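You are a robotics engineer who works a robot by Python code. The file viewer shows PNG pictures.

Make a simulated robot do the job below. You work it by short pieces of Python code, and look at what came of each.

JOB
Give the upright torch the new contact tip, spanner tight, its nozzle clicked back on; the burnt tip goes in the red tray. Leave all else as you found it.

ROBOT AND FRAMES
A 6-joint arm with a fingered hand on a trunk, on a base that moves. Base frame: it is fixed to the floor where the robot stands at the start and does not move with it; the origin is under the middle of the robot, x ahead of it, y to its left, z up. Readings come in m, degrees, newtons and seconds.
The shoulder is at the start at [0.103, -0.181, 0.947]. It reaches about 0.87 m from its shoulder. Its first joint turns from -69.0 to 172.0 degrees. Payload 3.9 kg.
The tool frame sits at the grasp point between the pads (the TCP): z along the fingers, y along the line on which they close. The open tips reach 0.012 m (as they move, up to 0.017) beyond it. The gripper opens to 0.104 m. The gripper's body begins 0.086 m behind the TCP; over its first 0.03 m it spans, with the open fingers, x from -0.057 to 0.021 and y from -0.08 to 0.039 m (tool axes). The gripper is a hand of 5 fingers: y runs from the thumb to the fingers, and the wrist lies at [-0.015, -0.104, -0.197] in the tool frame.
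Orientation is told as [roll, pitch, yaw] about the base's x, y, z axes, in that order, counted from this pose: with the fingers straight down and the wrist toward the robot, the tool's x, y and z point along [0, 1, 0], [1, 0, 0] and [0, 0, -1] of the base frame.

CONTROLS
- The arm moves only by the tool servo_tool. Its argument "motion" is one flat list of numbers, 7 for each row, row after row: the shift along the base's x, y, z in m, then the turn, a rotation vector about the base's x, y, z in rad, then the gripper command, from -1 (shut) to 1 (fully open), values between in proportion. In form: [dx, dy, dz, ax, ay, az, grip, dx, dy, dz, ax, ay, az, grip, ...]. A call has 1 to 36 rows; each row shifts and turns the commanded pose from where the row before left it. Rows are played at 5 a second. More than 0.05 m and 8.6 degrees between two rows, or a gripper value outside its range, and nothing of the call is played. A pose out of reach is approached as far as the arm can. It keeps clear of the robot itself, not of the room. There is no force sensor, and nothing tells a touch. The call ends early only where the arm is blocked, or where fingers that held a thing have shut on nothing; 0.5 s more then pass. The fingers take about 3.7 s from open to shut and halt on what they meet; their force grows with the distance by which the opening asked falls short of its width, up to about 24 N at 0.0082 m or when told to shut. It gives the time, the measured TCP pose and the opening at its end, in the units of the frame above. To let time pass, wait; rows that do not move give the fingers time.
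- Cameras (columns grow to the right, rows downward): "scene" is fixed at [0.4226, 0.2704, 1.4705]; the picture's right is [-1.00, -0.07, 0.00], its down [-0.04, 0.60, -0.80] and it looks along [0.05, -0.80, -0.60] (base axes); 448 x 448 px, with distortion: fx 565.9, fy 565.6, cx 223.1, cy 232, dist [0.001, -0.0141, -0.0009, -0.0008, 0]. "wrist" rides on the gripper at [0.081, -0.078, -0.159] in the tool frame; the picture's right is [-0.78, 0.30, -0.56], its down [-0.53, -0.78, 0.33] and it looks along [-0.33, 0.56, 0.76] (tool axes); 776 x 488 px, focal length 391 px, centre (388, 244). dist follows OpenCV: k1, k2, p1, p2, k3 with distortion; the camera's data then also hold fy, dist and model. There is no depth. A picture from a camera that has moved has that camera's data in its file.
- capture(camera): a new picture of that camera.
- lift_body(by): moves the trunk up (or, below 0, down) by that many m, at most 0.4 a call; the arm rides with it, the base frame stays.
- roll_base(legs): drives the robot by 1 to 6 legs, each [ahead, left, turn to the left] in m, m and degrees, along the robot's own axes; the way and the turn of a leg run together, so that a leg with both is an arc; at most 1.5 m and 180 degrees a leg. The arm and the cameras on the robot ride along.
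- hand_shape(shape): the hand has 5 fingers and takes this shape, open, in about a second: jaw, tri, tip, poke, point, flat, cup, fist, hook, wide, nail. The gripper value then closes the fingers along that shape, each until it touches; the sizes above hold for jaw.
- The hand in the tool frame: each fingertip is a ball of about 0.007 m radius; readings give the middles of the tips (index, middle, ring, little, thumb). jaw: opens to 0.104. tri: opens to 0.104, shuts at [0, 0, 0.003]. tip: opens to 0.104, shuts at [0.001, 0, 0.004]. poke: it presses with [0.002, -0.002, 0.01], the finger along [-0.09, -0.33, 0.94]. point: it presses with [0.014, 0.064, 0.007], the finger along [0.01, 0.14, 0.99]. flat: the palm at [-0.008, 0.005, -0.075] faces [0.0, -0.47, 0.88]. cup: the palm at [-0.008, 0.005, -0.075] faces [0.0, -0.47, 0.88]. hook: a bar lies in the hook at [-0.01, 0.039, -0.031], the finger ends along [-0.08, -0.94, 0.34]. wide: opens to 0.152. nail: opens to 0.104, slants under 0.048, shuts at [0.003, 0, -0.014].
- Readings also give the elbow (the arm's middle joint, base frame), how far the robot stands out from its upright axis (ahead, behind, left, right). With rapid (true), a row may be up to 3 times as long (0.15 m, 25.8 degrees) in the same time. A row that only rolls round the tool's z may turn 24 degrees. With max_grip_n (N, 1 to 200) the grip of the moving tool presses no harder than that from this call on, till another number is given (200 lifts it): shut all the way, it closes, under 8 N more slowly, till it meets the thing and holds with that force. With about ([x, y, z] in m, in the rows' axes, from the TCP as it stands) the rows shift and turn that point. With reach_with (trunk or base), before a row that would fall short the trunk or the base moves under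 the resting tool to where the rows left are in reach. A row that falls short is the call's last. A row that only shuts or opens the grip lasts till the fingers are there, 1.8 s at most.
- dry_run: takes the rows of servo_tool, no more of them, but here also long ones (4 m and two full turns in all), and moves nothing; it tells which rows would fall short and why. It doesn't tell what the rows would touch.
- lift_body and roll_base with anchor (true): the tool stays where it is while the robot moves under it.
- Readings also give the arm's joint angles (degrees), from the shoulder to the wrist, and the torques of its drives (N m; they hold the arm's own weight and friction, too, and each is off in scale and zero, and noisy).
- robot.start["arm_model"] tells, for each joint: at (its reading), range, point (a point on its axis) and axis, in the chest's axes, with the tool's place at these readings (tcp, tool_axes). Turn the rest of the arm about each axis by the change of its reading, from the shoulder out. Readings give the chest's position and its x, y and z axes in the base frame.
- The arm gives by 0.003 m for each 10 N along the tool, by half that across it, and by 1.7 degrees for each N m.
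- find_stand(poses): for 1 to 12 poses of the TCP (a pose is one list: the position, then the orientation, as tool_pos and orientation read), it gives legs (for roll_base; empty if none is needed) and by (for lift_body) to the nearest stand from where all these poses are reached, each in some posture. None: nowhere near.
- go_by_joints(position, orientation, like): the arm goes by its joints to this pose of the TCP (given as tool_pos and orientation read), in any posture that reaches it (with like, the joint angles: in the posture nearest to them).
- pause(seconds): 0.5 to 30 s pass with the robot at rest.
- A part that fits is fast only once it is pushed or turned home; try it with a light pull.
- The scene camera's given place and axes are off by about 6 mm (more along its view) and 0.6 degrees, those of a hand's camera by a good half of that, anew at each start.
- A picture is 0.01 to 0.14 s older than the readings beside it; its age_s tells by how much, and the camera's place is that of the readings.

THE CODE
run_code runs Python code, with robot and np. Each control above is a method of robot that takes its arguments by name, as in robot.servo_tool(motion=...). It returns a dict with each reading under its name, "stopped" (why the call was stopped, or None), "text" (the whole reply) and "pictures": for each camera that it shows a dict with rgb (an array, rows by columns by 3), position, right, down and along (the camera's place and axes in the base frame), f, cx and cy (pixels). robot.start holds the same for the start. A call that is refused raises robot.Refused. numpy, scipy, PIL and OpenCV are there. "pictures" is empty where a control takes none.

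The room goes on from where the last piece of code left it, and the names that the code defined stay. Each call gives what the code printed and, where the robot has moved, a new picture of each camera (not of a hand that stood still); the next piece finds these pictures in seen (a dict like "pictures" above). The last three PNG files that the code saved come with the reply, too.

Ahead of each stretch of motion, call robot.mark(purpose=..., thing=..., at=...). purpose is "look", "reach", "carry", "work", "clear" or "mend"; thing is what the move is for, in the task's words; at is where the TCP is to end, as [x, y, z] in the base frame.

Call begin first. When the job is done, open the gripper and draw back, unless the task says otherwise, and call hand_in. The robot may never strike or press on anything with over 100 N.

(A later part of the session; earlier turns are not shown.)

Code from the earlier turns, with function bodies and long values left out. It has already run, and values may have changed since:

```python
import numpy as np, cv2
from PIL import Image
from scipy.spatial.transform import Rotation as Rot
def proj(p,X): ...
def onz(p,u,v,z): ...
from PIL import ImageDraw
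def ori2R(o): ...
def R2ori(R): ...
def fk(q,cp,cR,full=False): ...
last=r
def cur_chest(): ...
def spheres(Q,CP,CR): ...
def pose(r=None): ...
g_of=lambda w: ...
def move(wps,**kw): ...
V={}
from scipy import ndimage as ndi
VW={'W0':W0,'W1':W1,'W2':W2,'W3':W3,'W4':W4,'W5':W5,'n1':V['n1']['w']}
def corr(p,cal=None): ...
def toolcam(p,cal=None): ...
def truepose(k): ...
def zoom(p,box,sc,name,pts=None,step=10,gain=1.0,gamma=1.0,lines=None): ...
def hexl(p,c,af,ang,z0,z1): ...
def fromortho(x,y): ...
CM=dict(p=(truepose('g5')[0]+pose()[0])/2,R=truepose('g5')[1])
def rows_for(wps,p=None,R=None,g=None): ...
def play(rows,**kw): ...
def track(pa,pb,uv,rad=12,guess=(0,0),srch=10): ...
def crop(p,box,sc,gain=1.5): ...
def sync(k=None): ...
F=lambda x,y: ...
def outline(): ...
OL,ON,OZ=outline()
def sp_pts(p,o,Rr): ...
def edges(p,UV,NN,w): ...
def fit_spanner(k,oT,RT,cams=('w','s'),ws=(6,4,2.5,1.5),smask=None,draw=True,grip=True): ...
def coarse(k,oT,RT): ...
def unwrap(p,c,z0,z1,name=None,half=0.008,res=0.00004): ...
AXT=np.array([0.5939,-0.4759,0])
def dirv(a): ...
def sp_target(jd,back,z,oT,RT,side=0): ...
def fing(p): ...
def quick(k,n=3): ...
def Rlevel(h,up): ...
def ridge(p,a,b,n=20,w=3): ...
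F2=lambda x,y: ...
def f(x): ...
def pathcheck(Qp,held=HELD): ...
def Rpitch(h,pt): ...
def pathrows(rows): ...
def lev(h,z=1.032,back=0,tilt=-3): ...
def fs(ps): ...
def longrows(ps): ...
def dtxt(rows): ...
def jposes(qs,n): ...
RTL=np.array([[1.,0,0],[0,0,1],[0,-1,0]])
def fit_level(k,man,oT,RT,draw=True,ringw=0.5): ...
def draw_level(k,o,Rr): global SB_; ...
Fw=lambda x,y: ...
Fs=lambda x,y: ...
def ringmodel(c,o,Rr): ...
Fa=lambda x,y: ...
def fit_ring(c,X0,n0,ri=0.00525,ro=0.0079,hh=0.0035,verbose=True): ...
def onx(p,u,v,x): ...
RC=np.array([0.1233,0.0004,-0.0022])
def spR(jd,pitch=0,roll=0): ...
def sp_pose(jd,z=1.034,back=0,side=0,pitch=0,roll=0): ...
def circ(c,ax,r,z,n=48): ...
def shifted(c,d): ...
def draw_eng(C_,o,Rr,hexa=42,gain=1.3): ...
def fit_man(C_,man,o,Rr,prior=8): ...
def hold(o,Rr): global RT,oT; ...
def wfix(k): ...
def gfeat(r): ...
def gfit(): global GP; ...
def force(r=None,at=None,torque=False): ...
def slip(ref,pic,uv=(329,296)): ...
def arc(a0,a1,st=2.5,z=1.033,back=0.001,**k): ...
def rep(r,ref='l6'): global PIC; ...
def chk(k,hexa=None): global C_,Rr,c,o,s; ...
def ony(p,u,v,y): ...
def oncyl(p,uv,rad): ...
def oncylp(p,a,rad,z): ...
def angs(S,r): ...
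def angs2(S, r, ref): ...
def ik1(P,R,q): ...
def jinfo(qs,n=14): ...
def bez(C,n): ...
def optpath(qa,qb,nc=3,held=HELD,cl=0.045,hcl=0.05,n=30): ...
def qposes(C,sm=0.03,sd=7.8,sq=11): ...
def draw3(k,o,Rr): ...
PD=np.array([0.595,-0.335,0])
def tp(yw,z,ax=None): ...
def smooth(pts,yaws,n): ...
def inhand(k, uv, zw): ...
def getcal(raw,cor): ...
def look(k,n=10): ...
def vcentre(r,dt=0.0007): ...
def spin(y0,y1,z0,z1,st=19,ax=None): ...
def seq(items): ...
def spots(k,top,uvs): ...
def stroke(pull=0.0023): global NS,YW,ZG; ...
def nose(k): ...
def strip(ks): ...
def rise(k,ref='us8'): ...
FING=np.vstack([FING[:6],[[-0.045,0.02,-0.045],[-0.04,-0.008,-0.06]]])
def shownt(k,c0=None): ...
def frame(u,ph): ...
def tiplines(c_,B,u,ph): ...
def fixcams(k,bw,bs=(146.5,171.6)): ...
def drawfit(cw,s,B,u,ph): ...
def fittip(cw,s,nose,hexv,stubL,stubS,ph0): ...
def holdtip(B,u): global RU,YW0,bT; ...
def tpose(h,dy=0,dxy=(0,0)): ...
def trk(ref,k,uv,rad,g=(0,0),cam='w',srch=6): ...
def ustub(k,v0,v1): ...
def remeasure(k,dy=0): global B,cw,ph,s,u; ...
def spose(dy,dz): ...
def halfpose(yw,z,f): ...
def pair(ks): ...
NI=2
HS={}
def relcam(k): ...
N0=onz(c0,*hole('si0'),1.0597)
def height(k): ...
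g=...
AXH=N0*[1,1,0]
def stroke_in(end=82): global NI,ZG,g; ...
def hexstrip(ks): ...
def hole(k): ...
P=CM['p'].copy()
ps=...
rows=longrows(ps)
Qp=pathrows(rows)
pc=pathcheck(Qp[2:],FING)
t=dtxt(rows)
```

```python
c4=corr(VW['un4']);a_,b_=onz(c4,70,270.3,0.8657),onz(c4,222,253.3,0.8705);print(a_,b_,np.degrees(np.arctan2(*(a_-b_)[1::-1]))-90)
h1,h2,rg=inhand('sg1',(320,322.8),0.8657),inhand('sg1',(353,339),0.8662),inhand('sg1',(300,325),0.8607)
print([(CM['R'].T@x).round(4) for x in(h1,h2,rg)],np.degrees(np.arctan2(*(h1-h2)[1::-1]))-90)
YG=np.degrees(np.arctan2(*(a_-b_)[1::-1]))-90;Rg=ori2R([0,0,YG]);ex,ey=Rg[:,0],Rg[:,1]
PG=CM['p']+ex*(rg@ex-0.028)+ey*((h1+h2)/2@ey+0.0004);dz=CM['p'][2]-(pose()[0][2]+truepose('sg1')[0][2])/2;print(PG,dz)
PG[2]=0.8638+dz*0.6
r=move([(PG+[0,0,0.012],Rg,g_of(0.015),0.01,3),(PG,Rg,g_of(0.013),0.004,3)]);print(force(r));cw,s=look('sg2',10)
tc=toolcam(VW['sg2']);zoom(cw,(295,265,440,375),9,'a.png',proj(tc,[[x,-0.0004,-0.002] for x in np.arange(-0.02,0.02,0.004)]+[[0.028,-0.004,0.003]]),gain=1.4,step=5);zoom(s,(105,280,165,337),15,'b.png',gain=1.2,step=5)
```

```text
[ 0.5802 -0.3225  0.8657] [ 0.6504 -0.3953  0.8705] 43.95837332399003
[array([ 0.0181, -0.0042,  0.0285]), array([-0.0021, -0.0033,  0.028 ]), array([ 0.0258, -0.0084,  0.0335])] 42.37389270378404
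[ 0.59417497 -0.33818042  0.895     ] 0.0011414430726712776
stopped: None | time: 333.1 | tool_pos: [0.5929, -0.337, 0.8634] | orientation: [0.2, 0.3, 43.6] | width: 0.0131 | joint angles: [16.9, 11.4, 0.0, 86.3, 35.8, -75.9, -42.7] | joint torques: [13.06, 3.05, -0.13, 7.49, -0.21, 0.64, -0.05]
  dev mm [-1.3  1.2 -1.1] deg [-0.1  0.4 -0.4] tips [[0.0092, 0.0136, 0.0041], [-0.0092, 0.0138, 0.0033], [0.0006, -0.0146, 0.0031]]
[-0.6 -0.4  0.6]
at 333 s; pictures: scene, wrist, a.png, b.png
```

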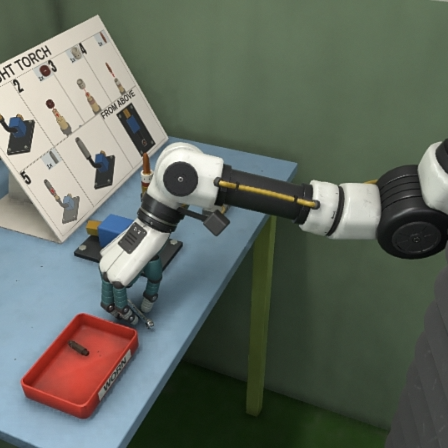

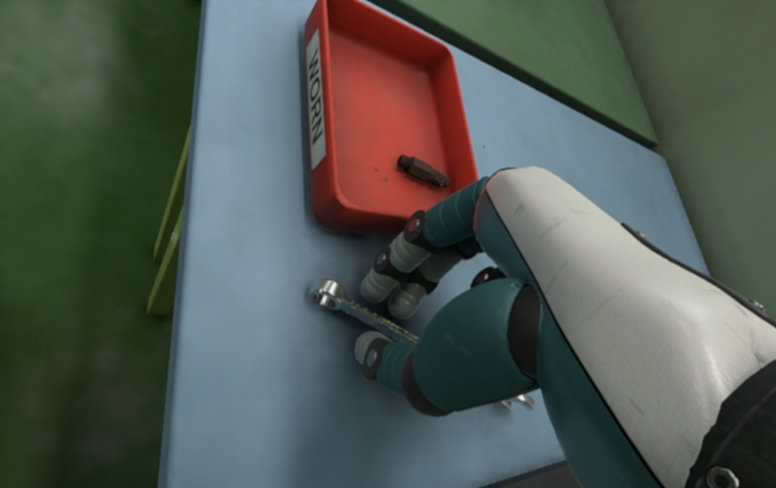

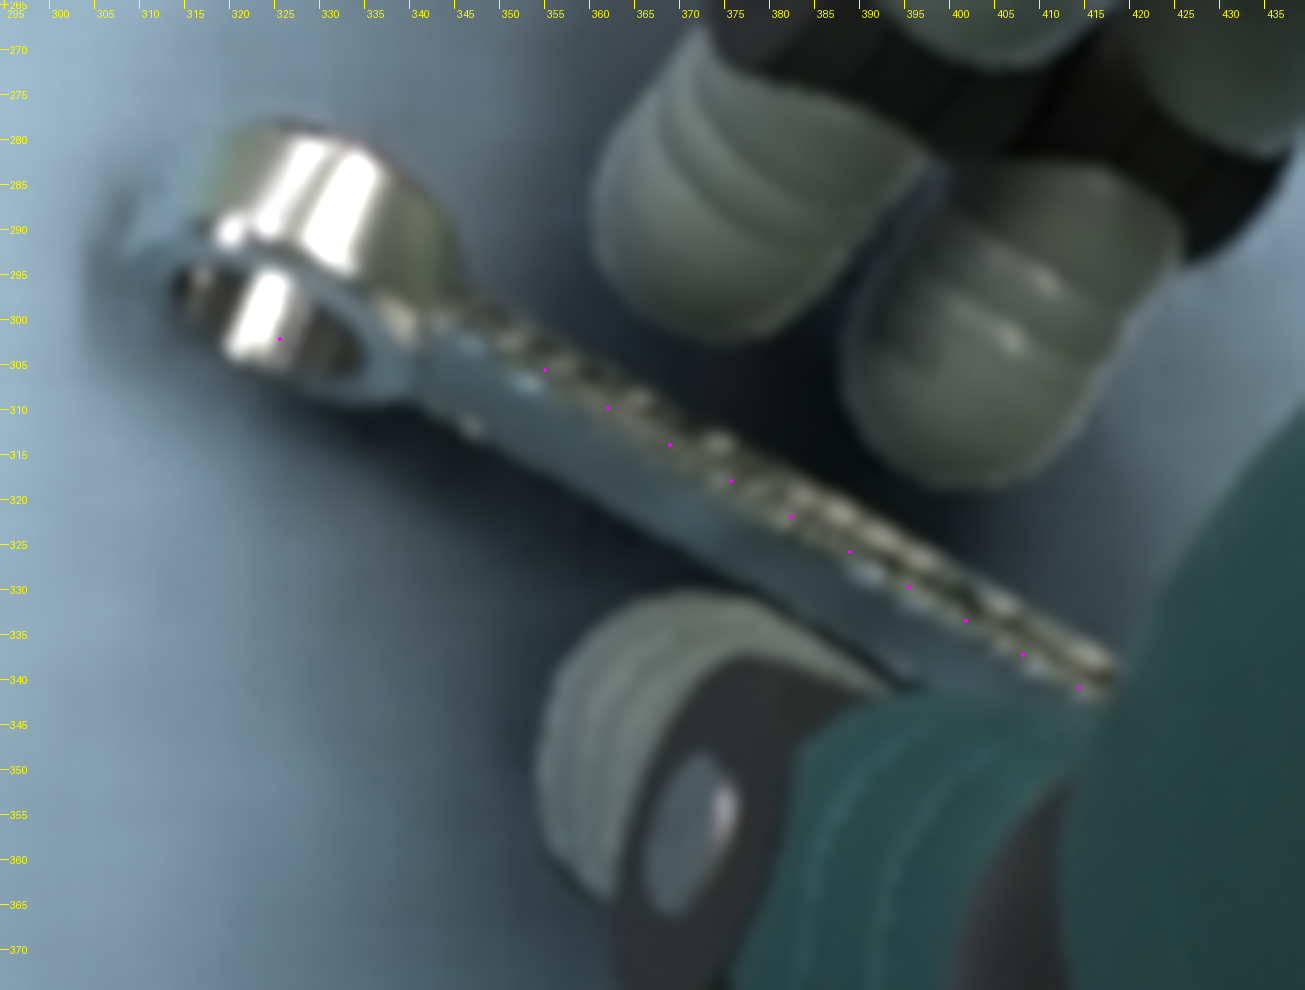

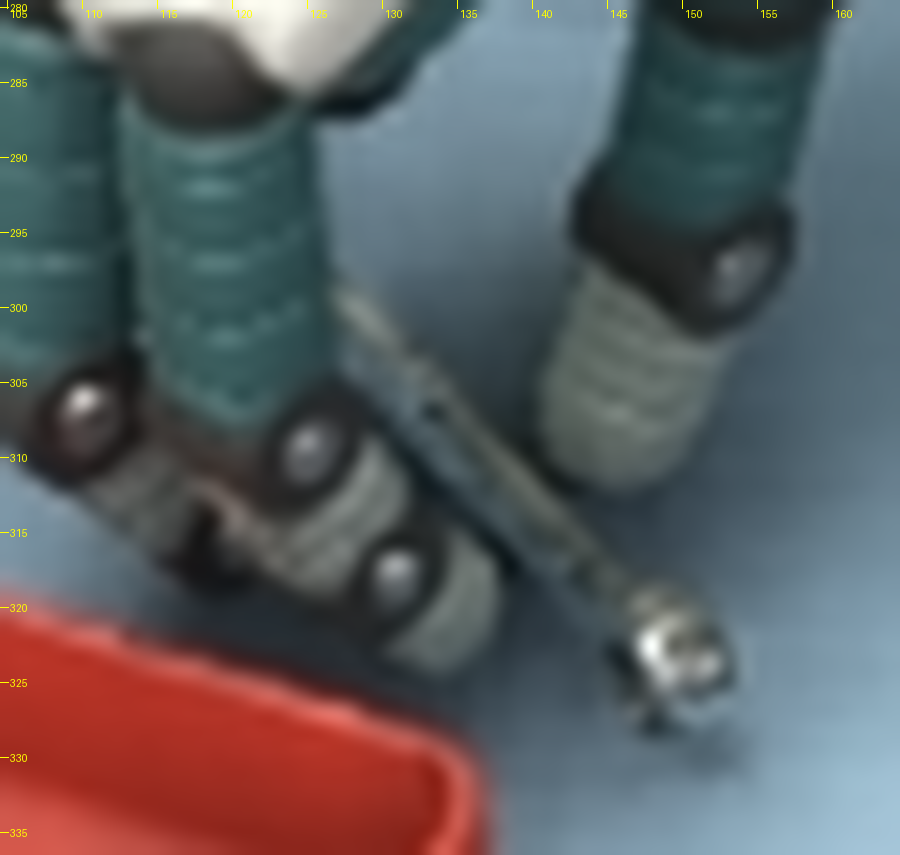

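```python
PG=PG+ey*0.0012
r=play(seq([[(PG,Rg)],('g',-1)]),max_grip_n=7);print(force(r));cw,s=look('sg3',6)
t1_,t2_=track(VW['p3'],VW['sg3'],(327,299),18),track(VW['sg2'],VW['sg3'],(524,402),7,srch=14);print(t1_,t2_)
if t1_[1]>0.85 and np.abs(t1_[0]).max()<6:
    robot.mark(purpose='carry',thing='spanner',at=[0.52,-0.41,1.034])
    r=play(seq([('g',-1),[(PG+[0,0,z],Rg) for z in(0.003,0.009,0.02,0.035)]]),max_grip_n=14);print(force(r));cw,s=look('sg4',12)
k='sg4' if 'sg4' in V else 'sg3'
ims=[]
for B_ in((300,270,380,335),(480,370,560,435)):zoom(cw,B_,11,'a.png',gain=1.3,step=5);ims.append(np.array(Image.open('a.png')))
Image.fromarray(np.hstack(ims)).save('a.png');zoom(s,(88,245,168,325),13,'b.png',gain=1.2,step=5)
```

```text
stopped: None | time: 334.6 | tool_pos: [0.5945, -0.3352, 0.8635] | orientation: [0.2, 0.2, 43.6] | width: 0.0 | joint angles: [17.0, 11.2, 0.0, 86.3, 35.6, -75.9, -42.7] | joint torques: [13.38, 3.45, -0.02, 7.32, -0.27, 0.53, -0.04]
  dev mm [-0.5  2.1 -1. ] deg [ 0.   0.3 -0.4] tips [[0.0089, 0.0035, 0.0032], [-0.0093, 0.0049, 0.0035], [0.0, -0.0088, 0.0028]]
[-0.   0.1 -0.1]
(array([-0.4, -0.6]), 0.96) (array([ 2.3, -5.2]), 0.92)
stopped: None | time: 336.1 | tool_pos: [0.5926, -0.3372, 0.9003] | orientation: [0.2, 0.3, 43.6] | width: 0.0 | joint angles: [17.3, 12.2, 0.0, 92.0, 35.9, -80.9, -39.2] | joint torques: [13.13, 4.18, -0.28, 7.15, -0.21, 0.7, -0.09]
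  dev mm [-2.4  0.1  0.8] deg [-0.1  0.4 -0.4] tips [[0.0081, 0.0036, 0.0042], [-0.008, 0.0048, 0.0037], [-0.0002, -0.0082, 0.002]]
[-0.6  0.4  0.5]
at 336 s; pictures: scene, wrist, a.png, b.png
```

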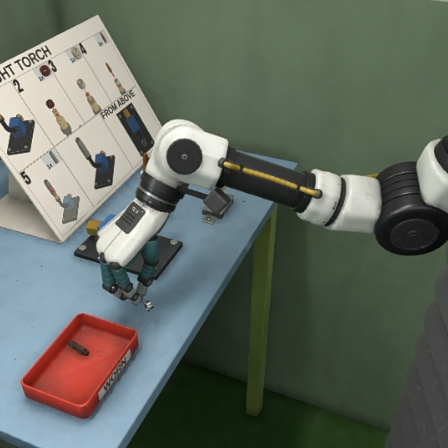

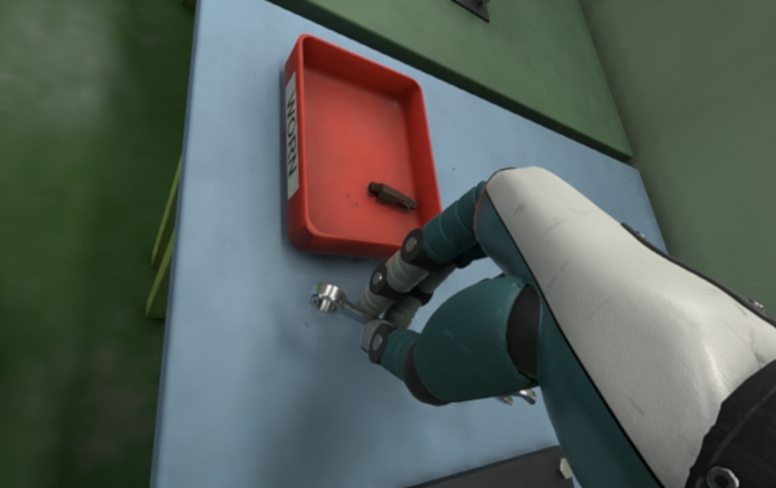

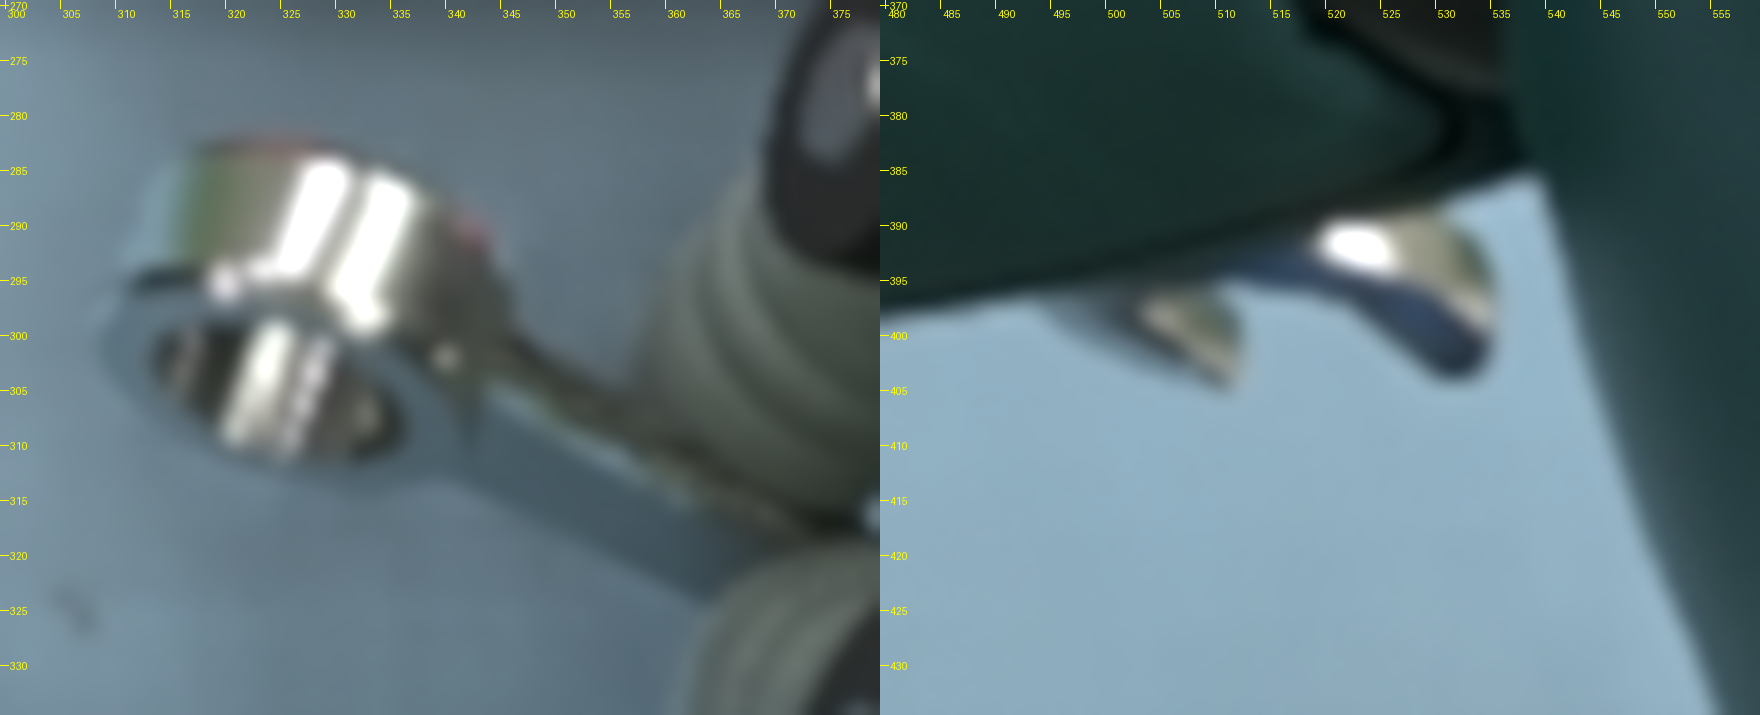

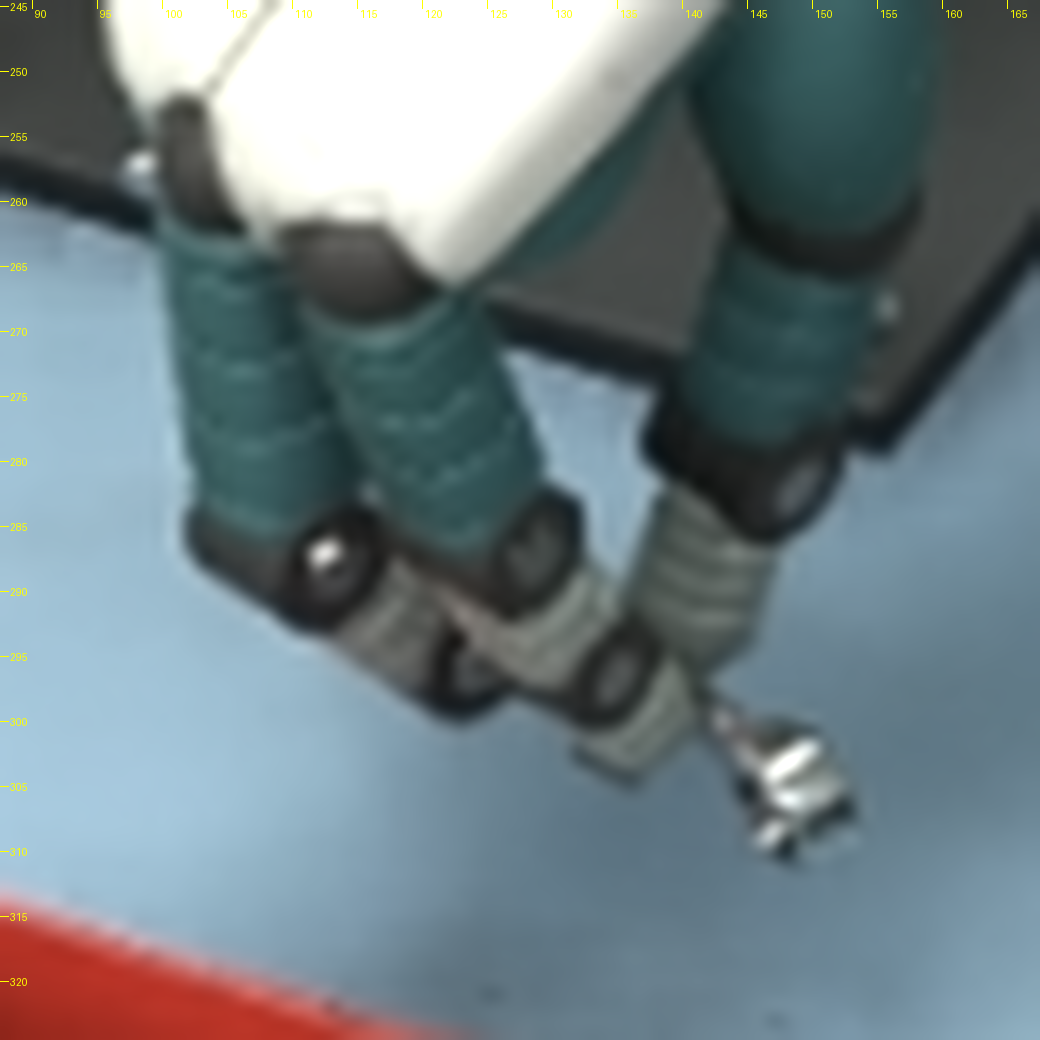

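```python
ims=[]
for k in('sg2','sg4','p1','l4'):
    col=[]
    for B_ in((303,274,353,320),(490,382,540,420)):zoom(VW[k],B_,9,'a.png',gain=1.5,step=5);col.append(np.array(Image.open('a.png')))
    ims.append(np.vstack(col))
Image.fromarray(np.hstack(ims)).save('a.png')
s12=corr(V['l12']['s']);r12=V['l12']['r'];c12=(np.array(r12['chest position']),np.array(r12['chest axes']).T);P_,R_,pts,axs=fk(r12['joint angles'],*c12,True);print(pts.round(3),axs.round(2))
S_,rad=spheres(np.array([r12['joint angles']]),c12[0][None],c12[1][None]);print(S_[0,14:21].round(3),rad[14:21])
a=np.linspace(0,6.3,40);L=[proj(s12,X+r_*(np.outer(np.cos(a),s12['right'])+np.outer(np.sin(a),s12['down']))) for X,r_ in zip(S_[0,15:20],rad[15:20])]
zoom(s12,(220,180,380,310),7,'b.png',gain=1.1,lines=L)
```

```text
[[ 0.091 -0.23   1.35 ]
 [ 0.093 -0.3    1.35 ]
 [ 0.089 -0.333  1.256]
 [ 0.11  -0.408  1.036]
 [ 0.187 -0.426  0.973]
 [ 0.381 -0.501  0.918]
 [ 0.418 -0.48   0.954]] [[ 0.03 -1.    0.  ]
 [-1.   -0.03  0.05]
 [ 0.    0.    0.  ]
 [ 0.05 -0.94  0.33]
 [ 0.92 -0.09 -0.39]
 [ 0.09 -0.9   0.43]
 [ 0.67  0.38  0.64]]
[[ 0.348 -0.443  0.903]
 [ 0.375 -0.445  0.892]
 [ 0.375 -0.445  0.892]
 [ 0.378 -0.473  0.905]
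 [ 0.381 -0.501  0.918]
 [ 0.366 -0.399  0.947]
 [ 0.408 -0.485  0.944]] [0.045 0.045 0.047 0.047 0.047 0.027 0.035]
at 336 s; pictures: a.png, b.png
```

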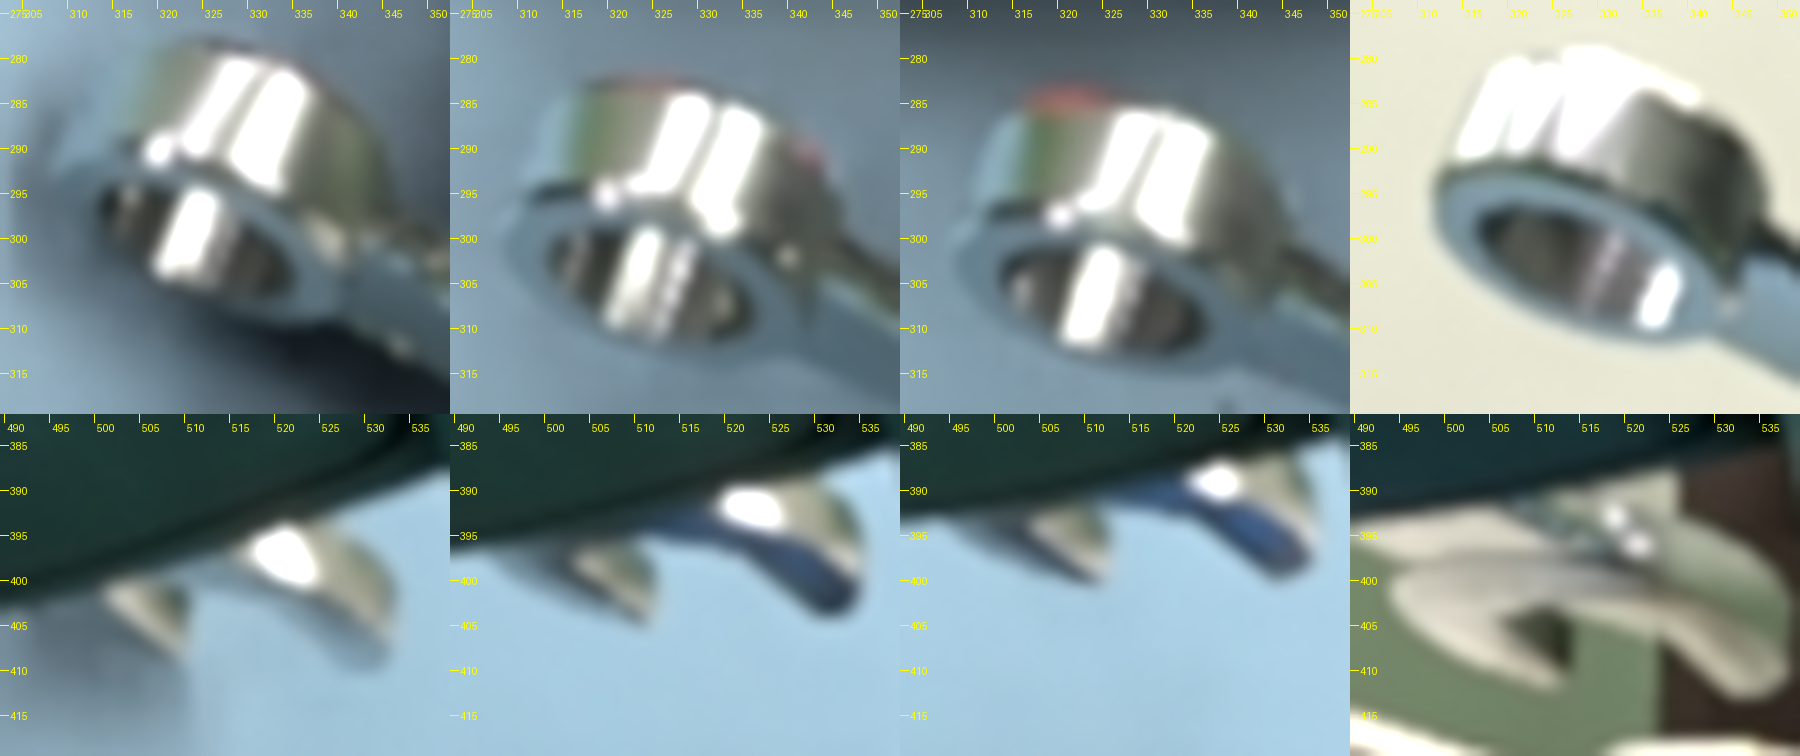

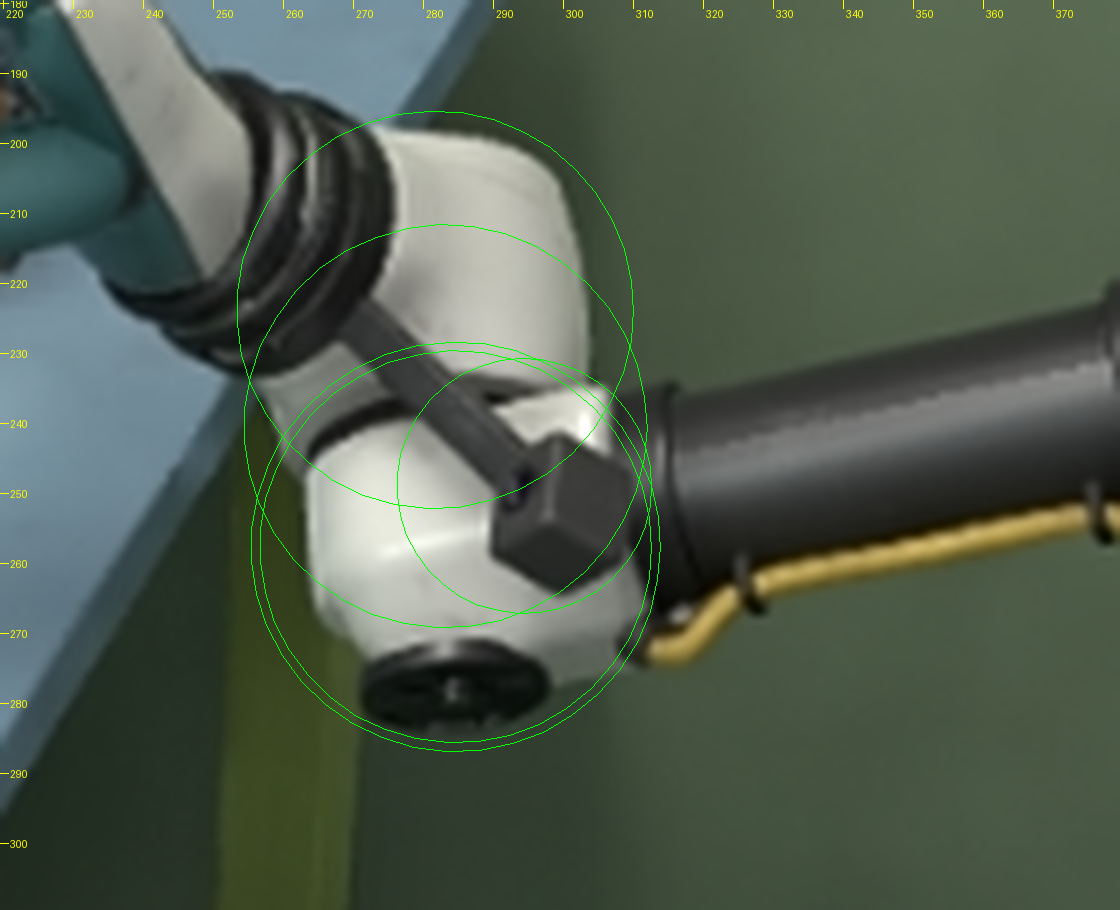

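```python
p,R=truepose('sg4');o=p+R@np.array([-0.0956,0.005,0.002]);Rr=R@RTL@Rot.from_euler('ZYX',[-1.5,2,5],degrees=True).as_matrix()
o,Rr=fit_man({'w':cw,'s':s},[('w','tipM_b',(512,404.5)),('w','tipP_b',(529,403.5)),('w','ring_b',(324.7,305)),('s','ring_c',(149,305.7))],o,Rr,prior=30)
oT=R.T@(o-p);RT=R.T@Rr;print(oT,Rot.from_matrix(RTL.T@RT).as_euler('ZYX',degrees=True))
oT=(oT+[-0.0956,0.005,0.002])/2;RT=RTL@Rot.from_euler('ZYX',[-1.2,2,5],degrees=True).as_matrix()
sync('sg4');c=cur_chest();q0=np.array(last['joint angles'],float);off=fk(q0,*c)[0]-CM['p'];off0=-off
KW=dict(pitch=-0.5,roll=3)
W1=sp_pose(-38,1.05,0.05,**KW);q1=ik1(*W1,[-10,20,0,80,-8,65,35]);print(q1.round(),W1[1].round(3))
Cb=optpath(q0,q1,hcl=0.055);ps,Qp=qposes(Cb);pc=pathcheck(Qp);print(pc)
post=[sp_pose(-33,1.039,0.035,**KW),sp_pose(-30.5,1.035,0.025,**KW),sp_pose(-30,1.0345,0.02,**KW)]
rows=longrows(ps+post);t=dtxt(rows);print(len(rows),t,np.degrees(np.linalg.norm(rows[:,3:6],axis=1)).max())
rows2=longrows(ps+post+[sp_pose(a,1.034,0,**KW) for a in(-30,-38,-46,-54,-62,-70)]);print(dtxt(rows2));Q2=pathrows(rows2);print(Q2[-7:].round(),pathcheck(Q2[-7:]))
for (P,R),q in list(zip(ps,Qp))[::2]:print(P.round(3),R2ori(R).round(),q.round())
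```

```text
jaw [ 0.663  -0.4006  0.8968] dir -28.6 pitch,roll [ 0.9 95.5] | back,side mm -24.6 99.2 res [-0.4 -0.2  0.4  0.2  0.1  0.   0.2  0.2  0.1]
[-0.09500643  0.00628358  0.00177537] [-0.92194757  2.83533811  5.27786679]
[-12.  22.   0.  80.  -8.  70.  41.] [[-0.619 -0.002  0.786]
 [ 0.784 -0.056  0.618]
 [ 0.043  0.998  0.036]]
{'torch': 0.058, 'card': 0.22, 'block': 0.106, 'newtip': 0.158, 'noz': 0.198, 'wall': 0.233, 'table': 0.074, 'held': {'torch': 0.026, 'card': 0.146, 'block': 0.062, 'newtip': 0.236, 'noz': 0.177}, 'minz': 0.917}
20 every row is in reach 7.960380767187232
every row is in reach
[[ -2.  24.   0.  62. -12.  83.  50.]
 [  3.  24.   0.  56. -13.  85.  52.]
 [ -1.  22.   0.  64. -10.  76.  44.]
 [ -4.  19.   0.  70.  -6.  69.  36.]
 [ -5.  16.   0.  75.  -3.  62.  28.]
 [ -5.  12.   0.  78.   0.  57.  18.]
 [ -4.   8.   0.  80.   5.  53.   8.]] {'torch': 0.052, 'card': 0.278, 'block': 0.119, 'newtip': 0.081, 'noz': 0.136, 'wall': 0.251, 'table': 0.008, 'held': {'torch': 0.003, 'card': 0.219, 'block': 0.119, 'newtip': 0.221, 'noz': 0.139}, 'minz': 1.002}
[ 0.591 -0.338  0.921] [-6. -5. 44.] [ 12.  14.   0. 101.  36. -76. -39.]
[ 0.592 -0.338  0.974] [-17. -15.  44.] [  5.  16.   0. 113.  35. -65. -38.]
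[ 0.593 -0.342  1.026] [-27. -27.  43.] [ -2.  17.   0. 122.  31. -50. -35.]
[ 0.584 -0.353  1.064] [-33. -41.  42.] [ -9.  19.   0. 125.  25. -31. -29.]
[ 0.562 -0.366  1.08 ] [-37. -54.  41.] [-17.  20.   0. 124.  18.  -9. -20.]
[ 0.533 -0.374  1.079] [-37. -65.  43.] [-23.  21.   0. 119.  11.  12.  -7.]
[ 0.503 -0.374  1.068] [-36. -76.  49.] [-25.  21.   0. 109.   5.  34.   7.]
[ 0.486 -0.371  1.055] [-27. -86.  52.] [-21.  22.   0.  96.  -2.  54.  24.]
[ 0.494 -0.371  1.048] [130. -87. -92.] [-12.  22.   0.  80.  -8.  70.  41.]
at 336 s; pictures: scene, wrist
```

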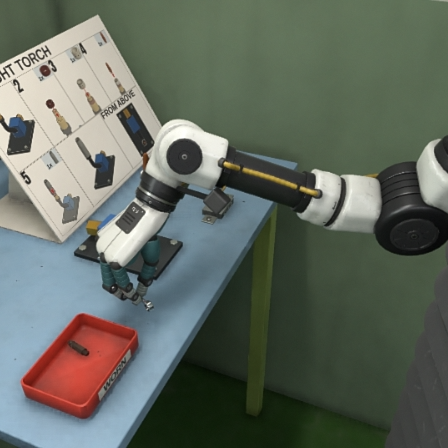

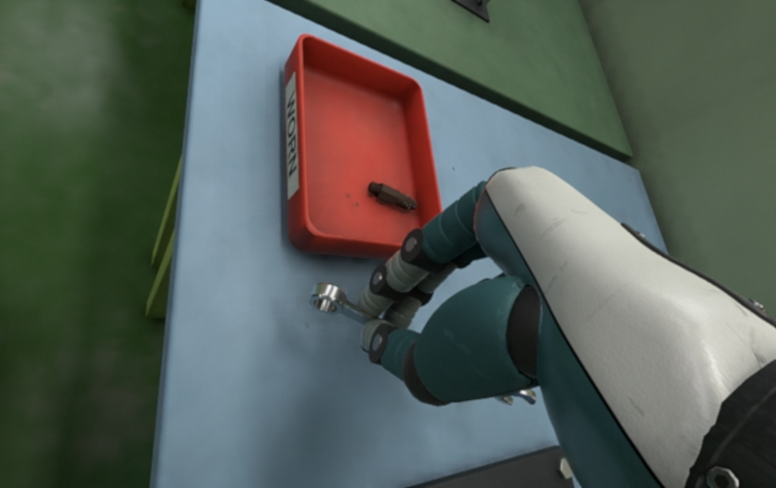

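```python
robot.mark(purpose='reach',thing='new contact tip, with the spanner',at=sp_pose(-30,1.034,0,**KW)[0].round(3).tolist())
r=play(rows);print(force(r));c_,s=look('ti1',14)
def draw_eng(C_,o,Rr,hexa=42,gain=1.3):
    for cn,nm,hw,hh,sc in(('w','a.png',38,34,11),('s','b.png',21,18,20)):
        c=C_[cn];m=OL[:,0]<0.022;UV=proj(c,o+np.c_[OL,OZ[:,1 if cn=='w' else 0]][m]@Rr.T);u,v=proj(c,(o+AXT+[0,0,1.02 if cn=='w' else 1.036])/2).astype(int);B=(u-hw,v-hh,u+hw,v+hh)
        L=hexl(c,AXT,0.010,hexa,1.0245,1.0385)+[proj(c,[AXT+[0,0,1.02],AXT+[0,0,1.056]]),circ(c,AXT,0.0105,1.0235)];g_=gain if cn=='w' else 1.05
        zoom(c,B,sc,nm,gain=g_,step=5,gamma=.9);a=np.array(Image.open(nm));zoom(c,B,sc,nm,UV,gain=g_,lines=L,step=5,gamma=.9);Image.fromarray(np.hstack([a,np.array(Image.open(nm))])).save(nm)
C_={'w':shifted(c_,(4,2)),'s':shifted(s,(-0.4,0))};p,R=truepose('ti1');o=p+R@oT;Rr=R@RT;draw_eng(C_,o,Rr,31,1.5)
zoom(c_,(300,270,360,320),12,'c.png',step=5,gain=1.5);a=np.array(Image.open('c.png'));u,v=proj(s,o+Rr@RC).astype(int);zoom(s,(u-12,v-12,u+13,v+13),24,'c.png',step=5,gain=1.2);Image.fromarray(np.hstack([a,np.array(Image.open('c.png'))])).save('c.png')
```

```text
stopped: None | time: 340.4 | tool_pos: [0.5082, -0.4004, 1.0327] | orientation: [134.5, -86.6, -88.2] | width: 0.0 | joint angles: [-1.2, 24.2, 0.0, 61.8, -12.5, 83.6, 50.5] | joint torques: [7.07, 7.96, -0.1, 5.8, 0.04, 0.66, 0.01]
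  dev mm [ 1.8  0.7 -0.2] deg [ 0.2 -0.3  0.1] tips [[0.0089, 0.0043, 0.0033], [-0.0103, 0.0039, 0.0051], [-0.0002, -0.0082, 0.002]]
[-0.1 -0.3 -0.6]
at 340 s; pictures: scene, wrist, a.png, b.png, c.png
```

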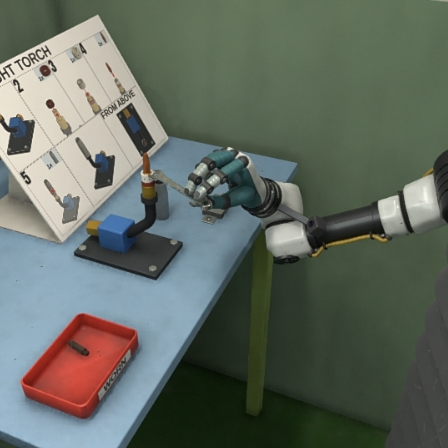

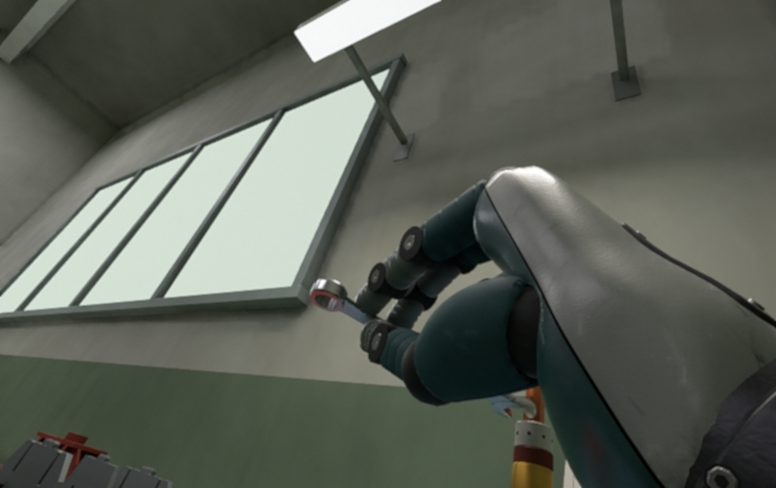

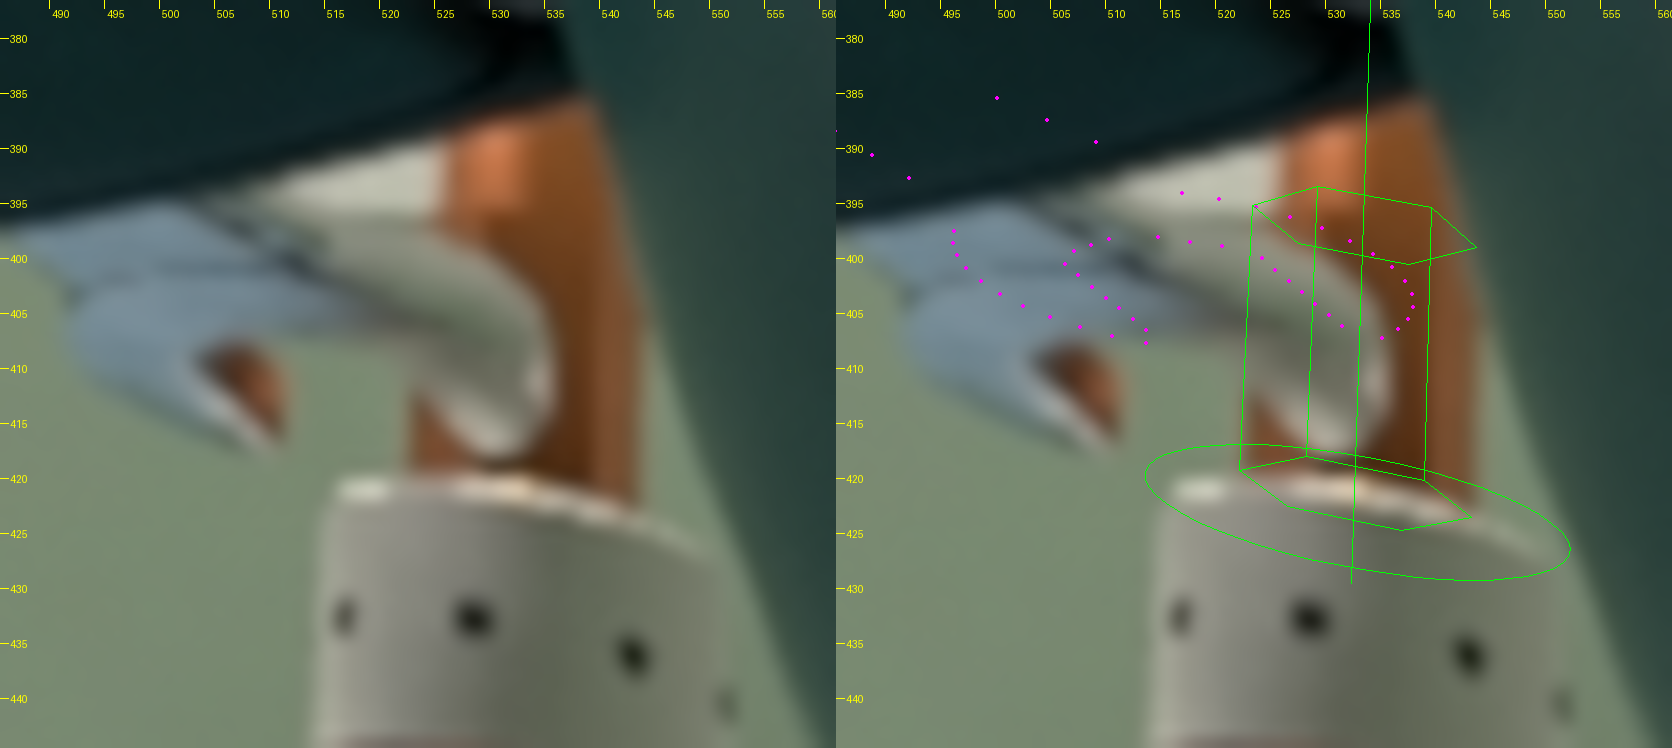

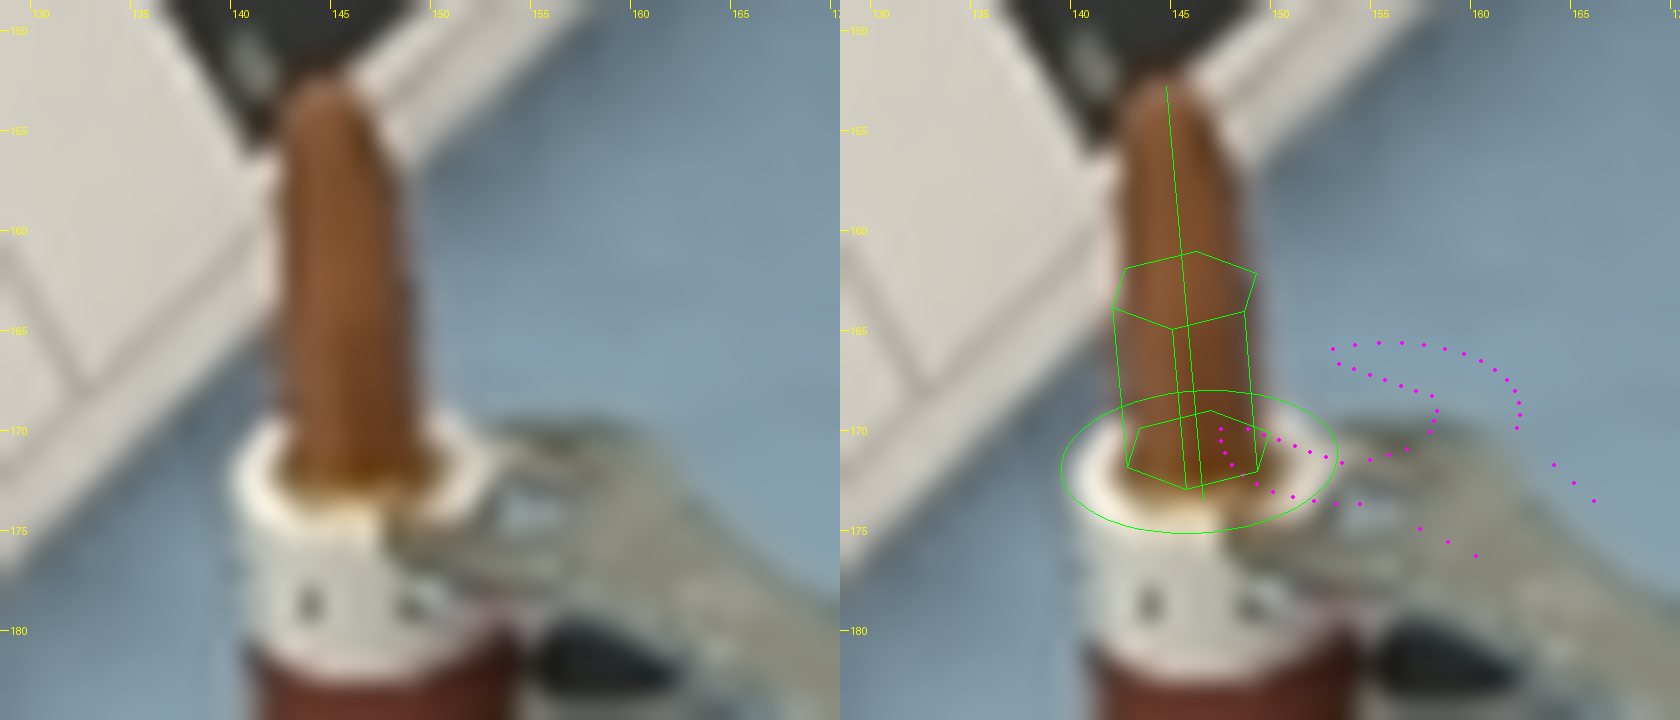

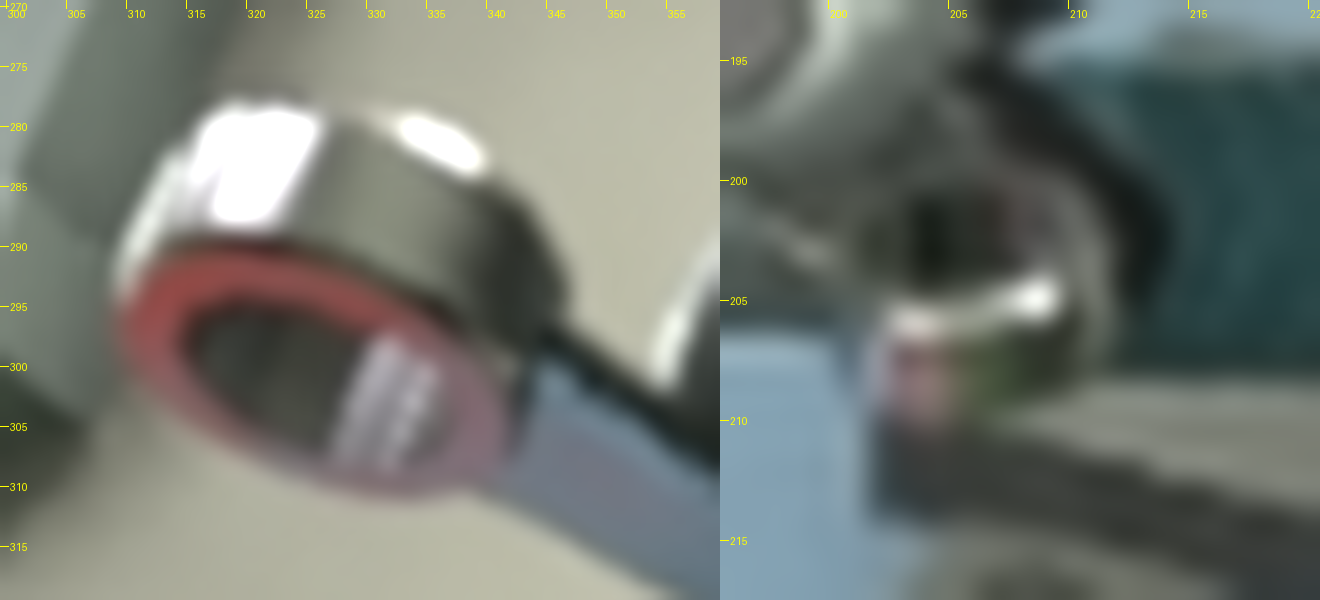

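```python
uv4=proj(shifted(corr(V['l4']['w']),(5.8,2)),[0.5887,-0.4539,1.0287]);print(uv4)
C_={'w':shifted(c_,(4.3,2.5)),'s':shifted(s,(-0.4,0))}
man=[('w','o',uv4+[-2.5,5.4]),('s','o',proj(C_['s'],o)+[0,3.9]),('w','ring_b',(326,301.3)),('s','ring_t',(205.8,202.7))]
o,Rr=fit_man(C_,man,o,spR(-30,-4,2.5),prior=25);draw_eng(C_,o,Rr,31,1.5)
```

```text
[516.7021554  398.79462906]
jaw [ 0.5786 -0.4644  1.0278] dir -31.3 pitch,roll [-4.7  2.5] | back,side mm 19.0 1.9 res [-0.2 -0.   0.3 -0.   0.2  0.  -0.1  0.1 -0. ]
at 340 s; pictures: a.png, b.png
```

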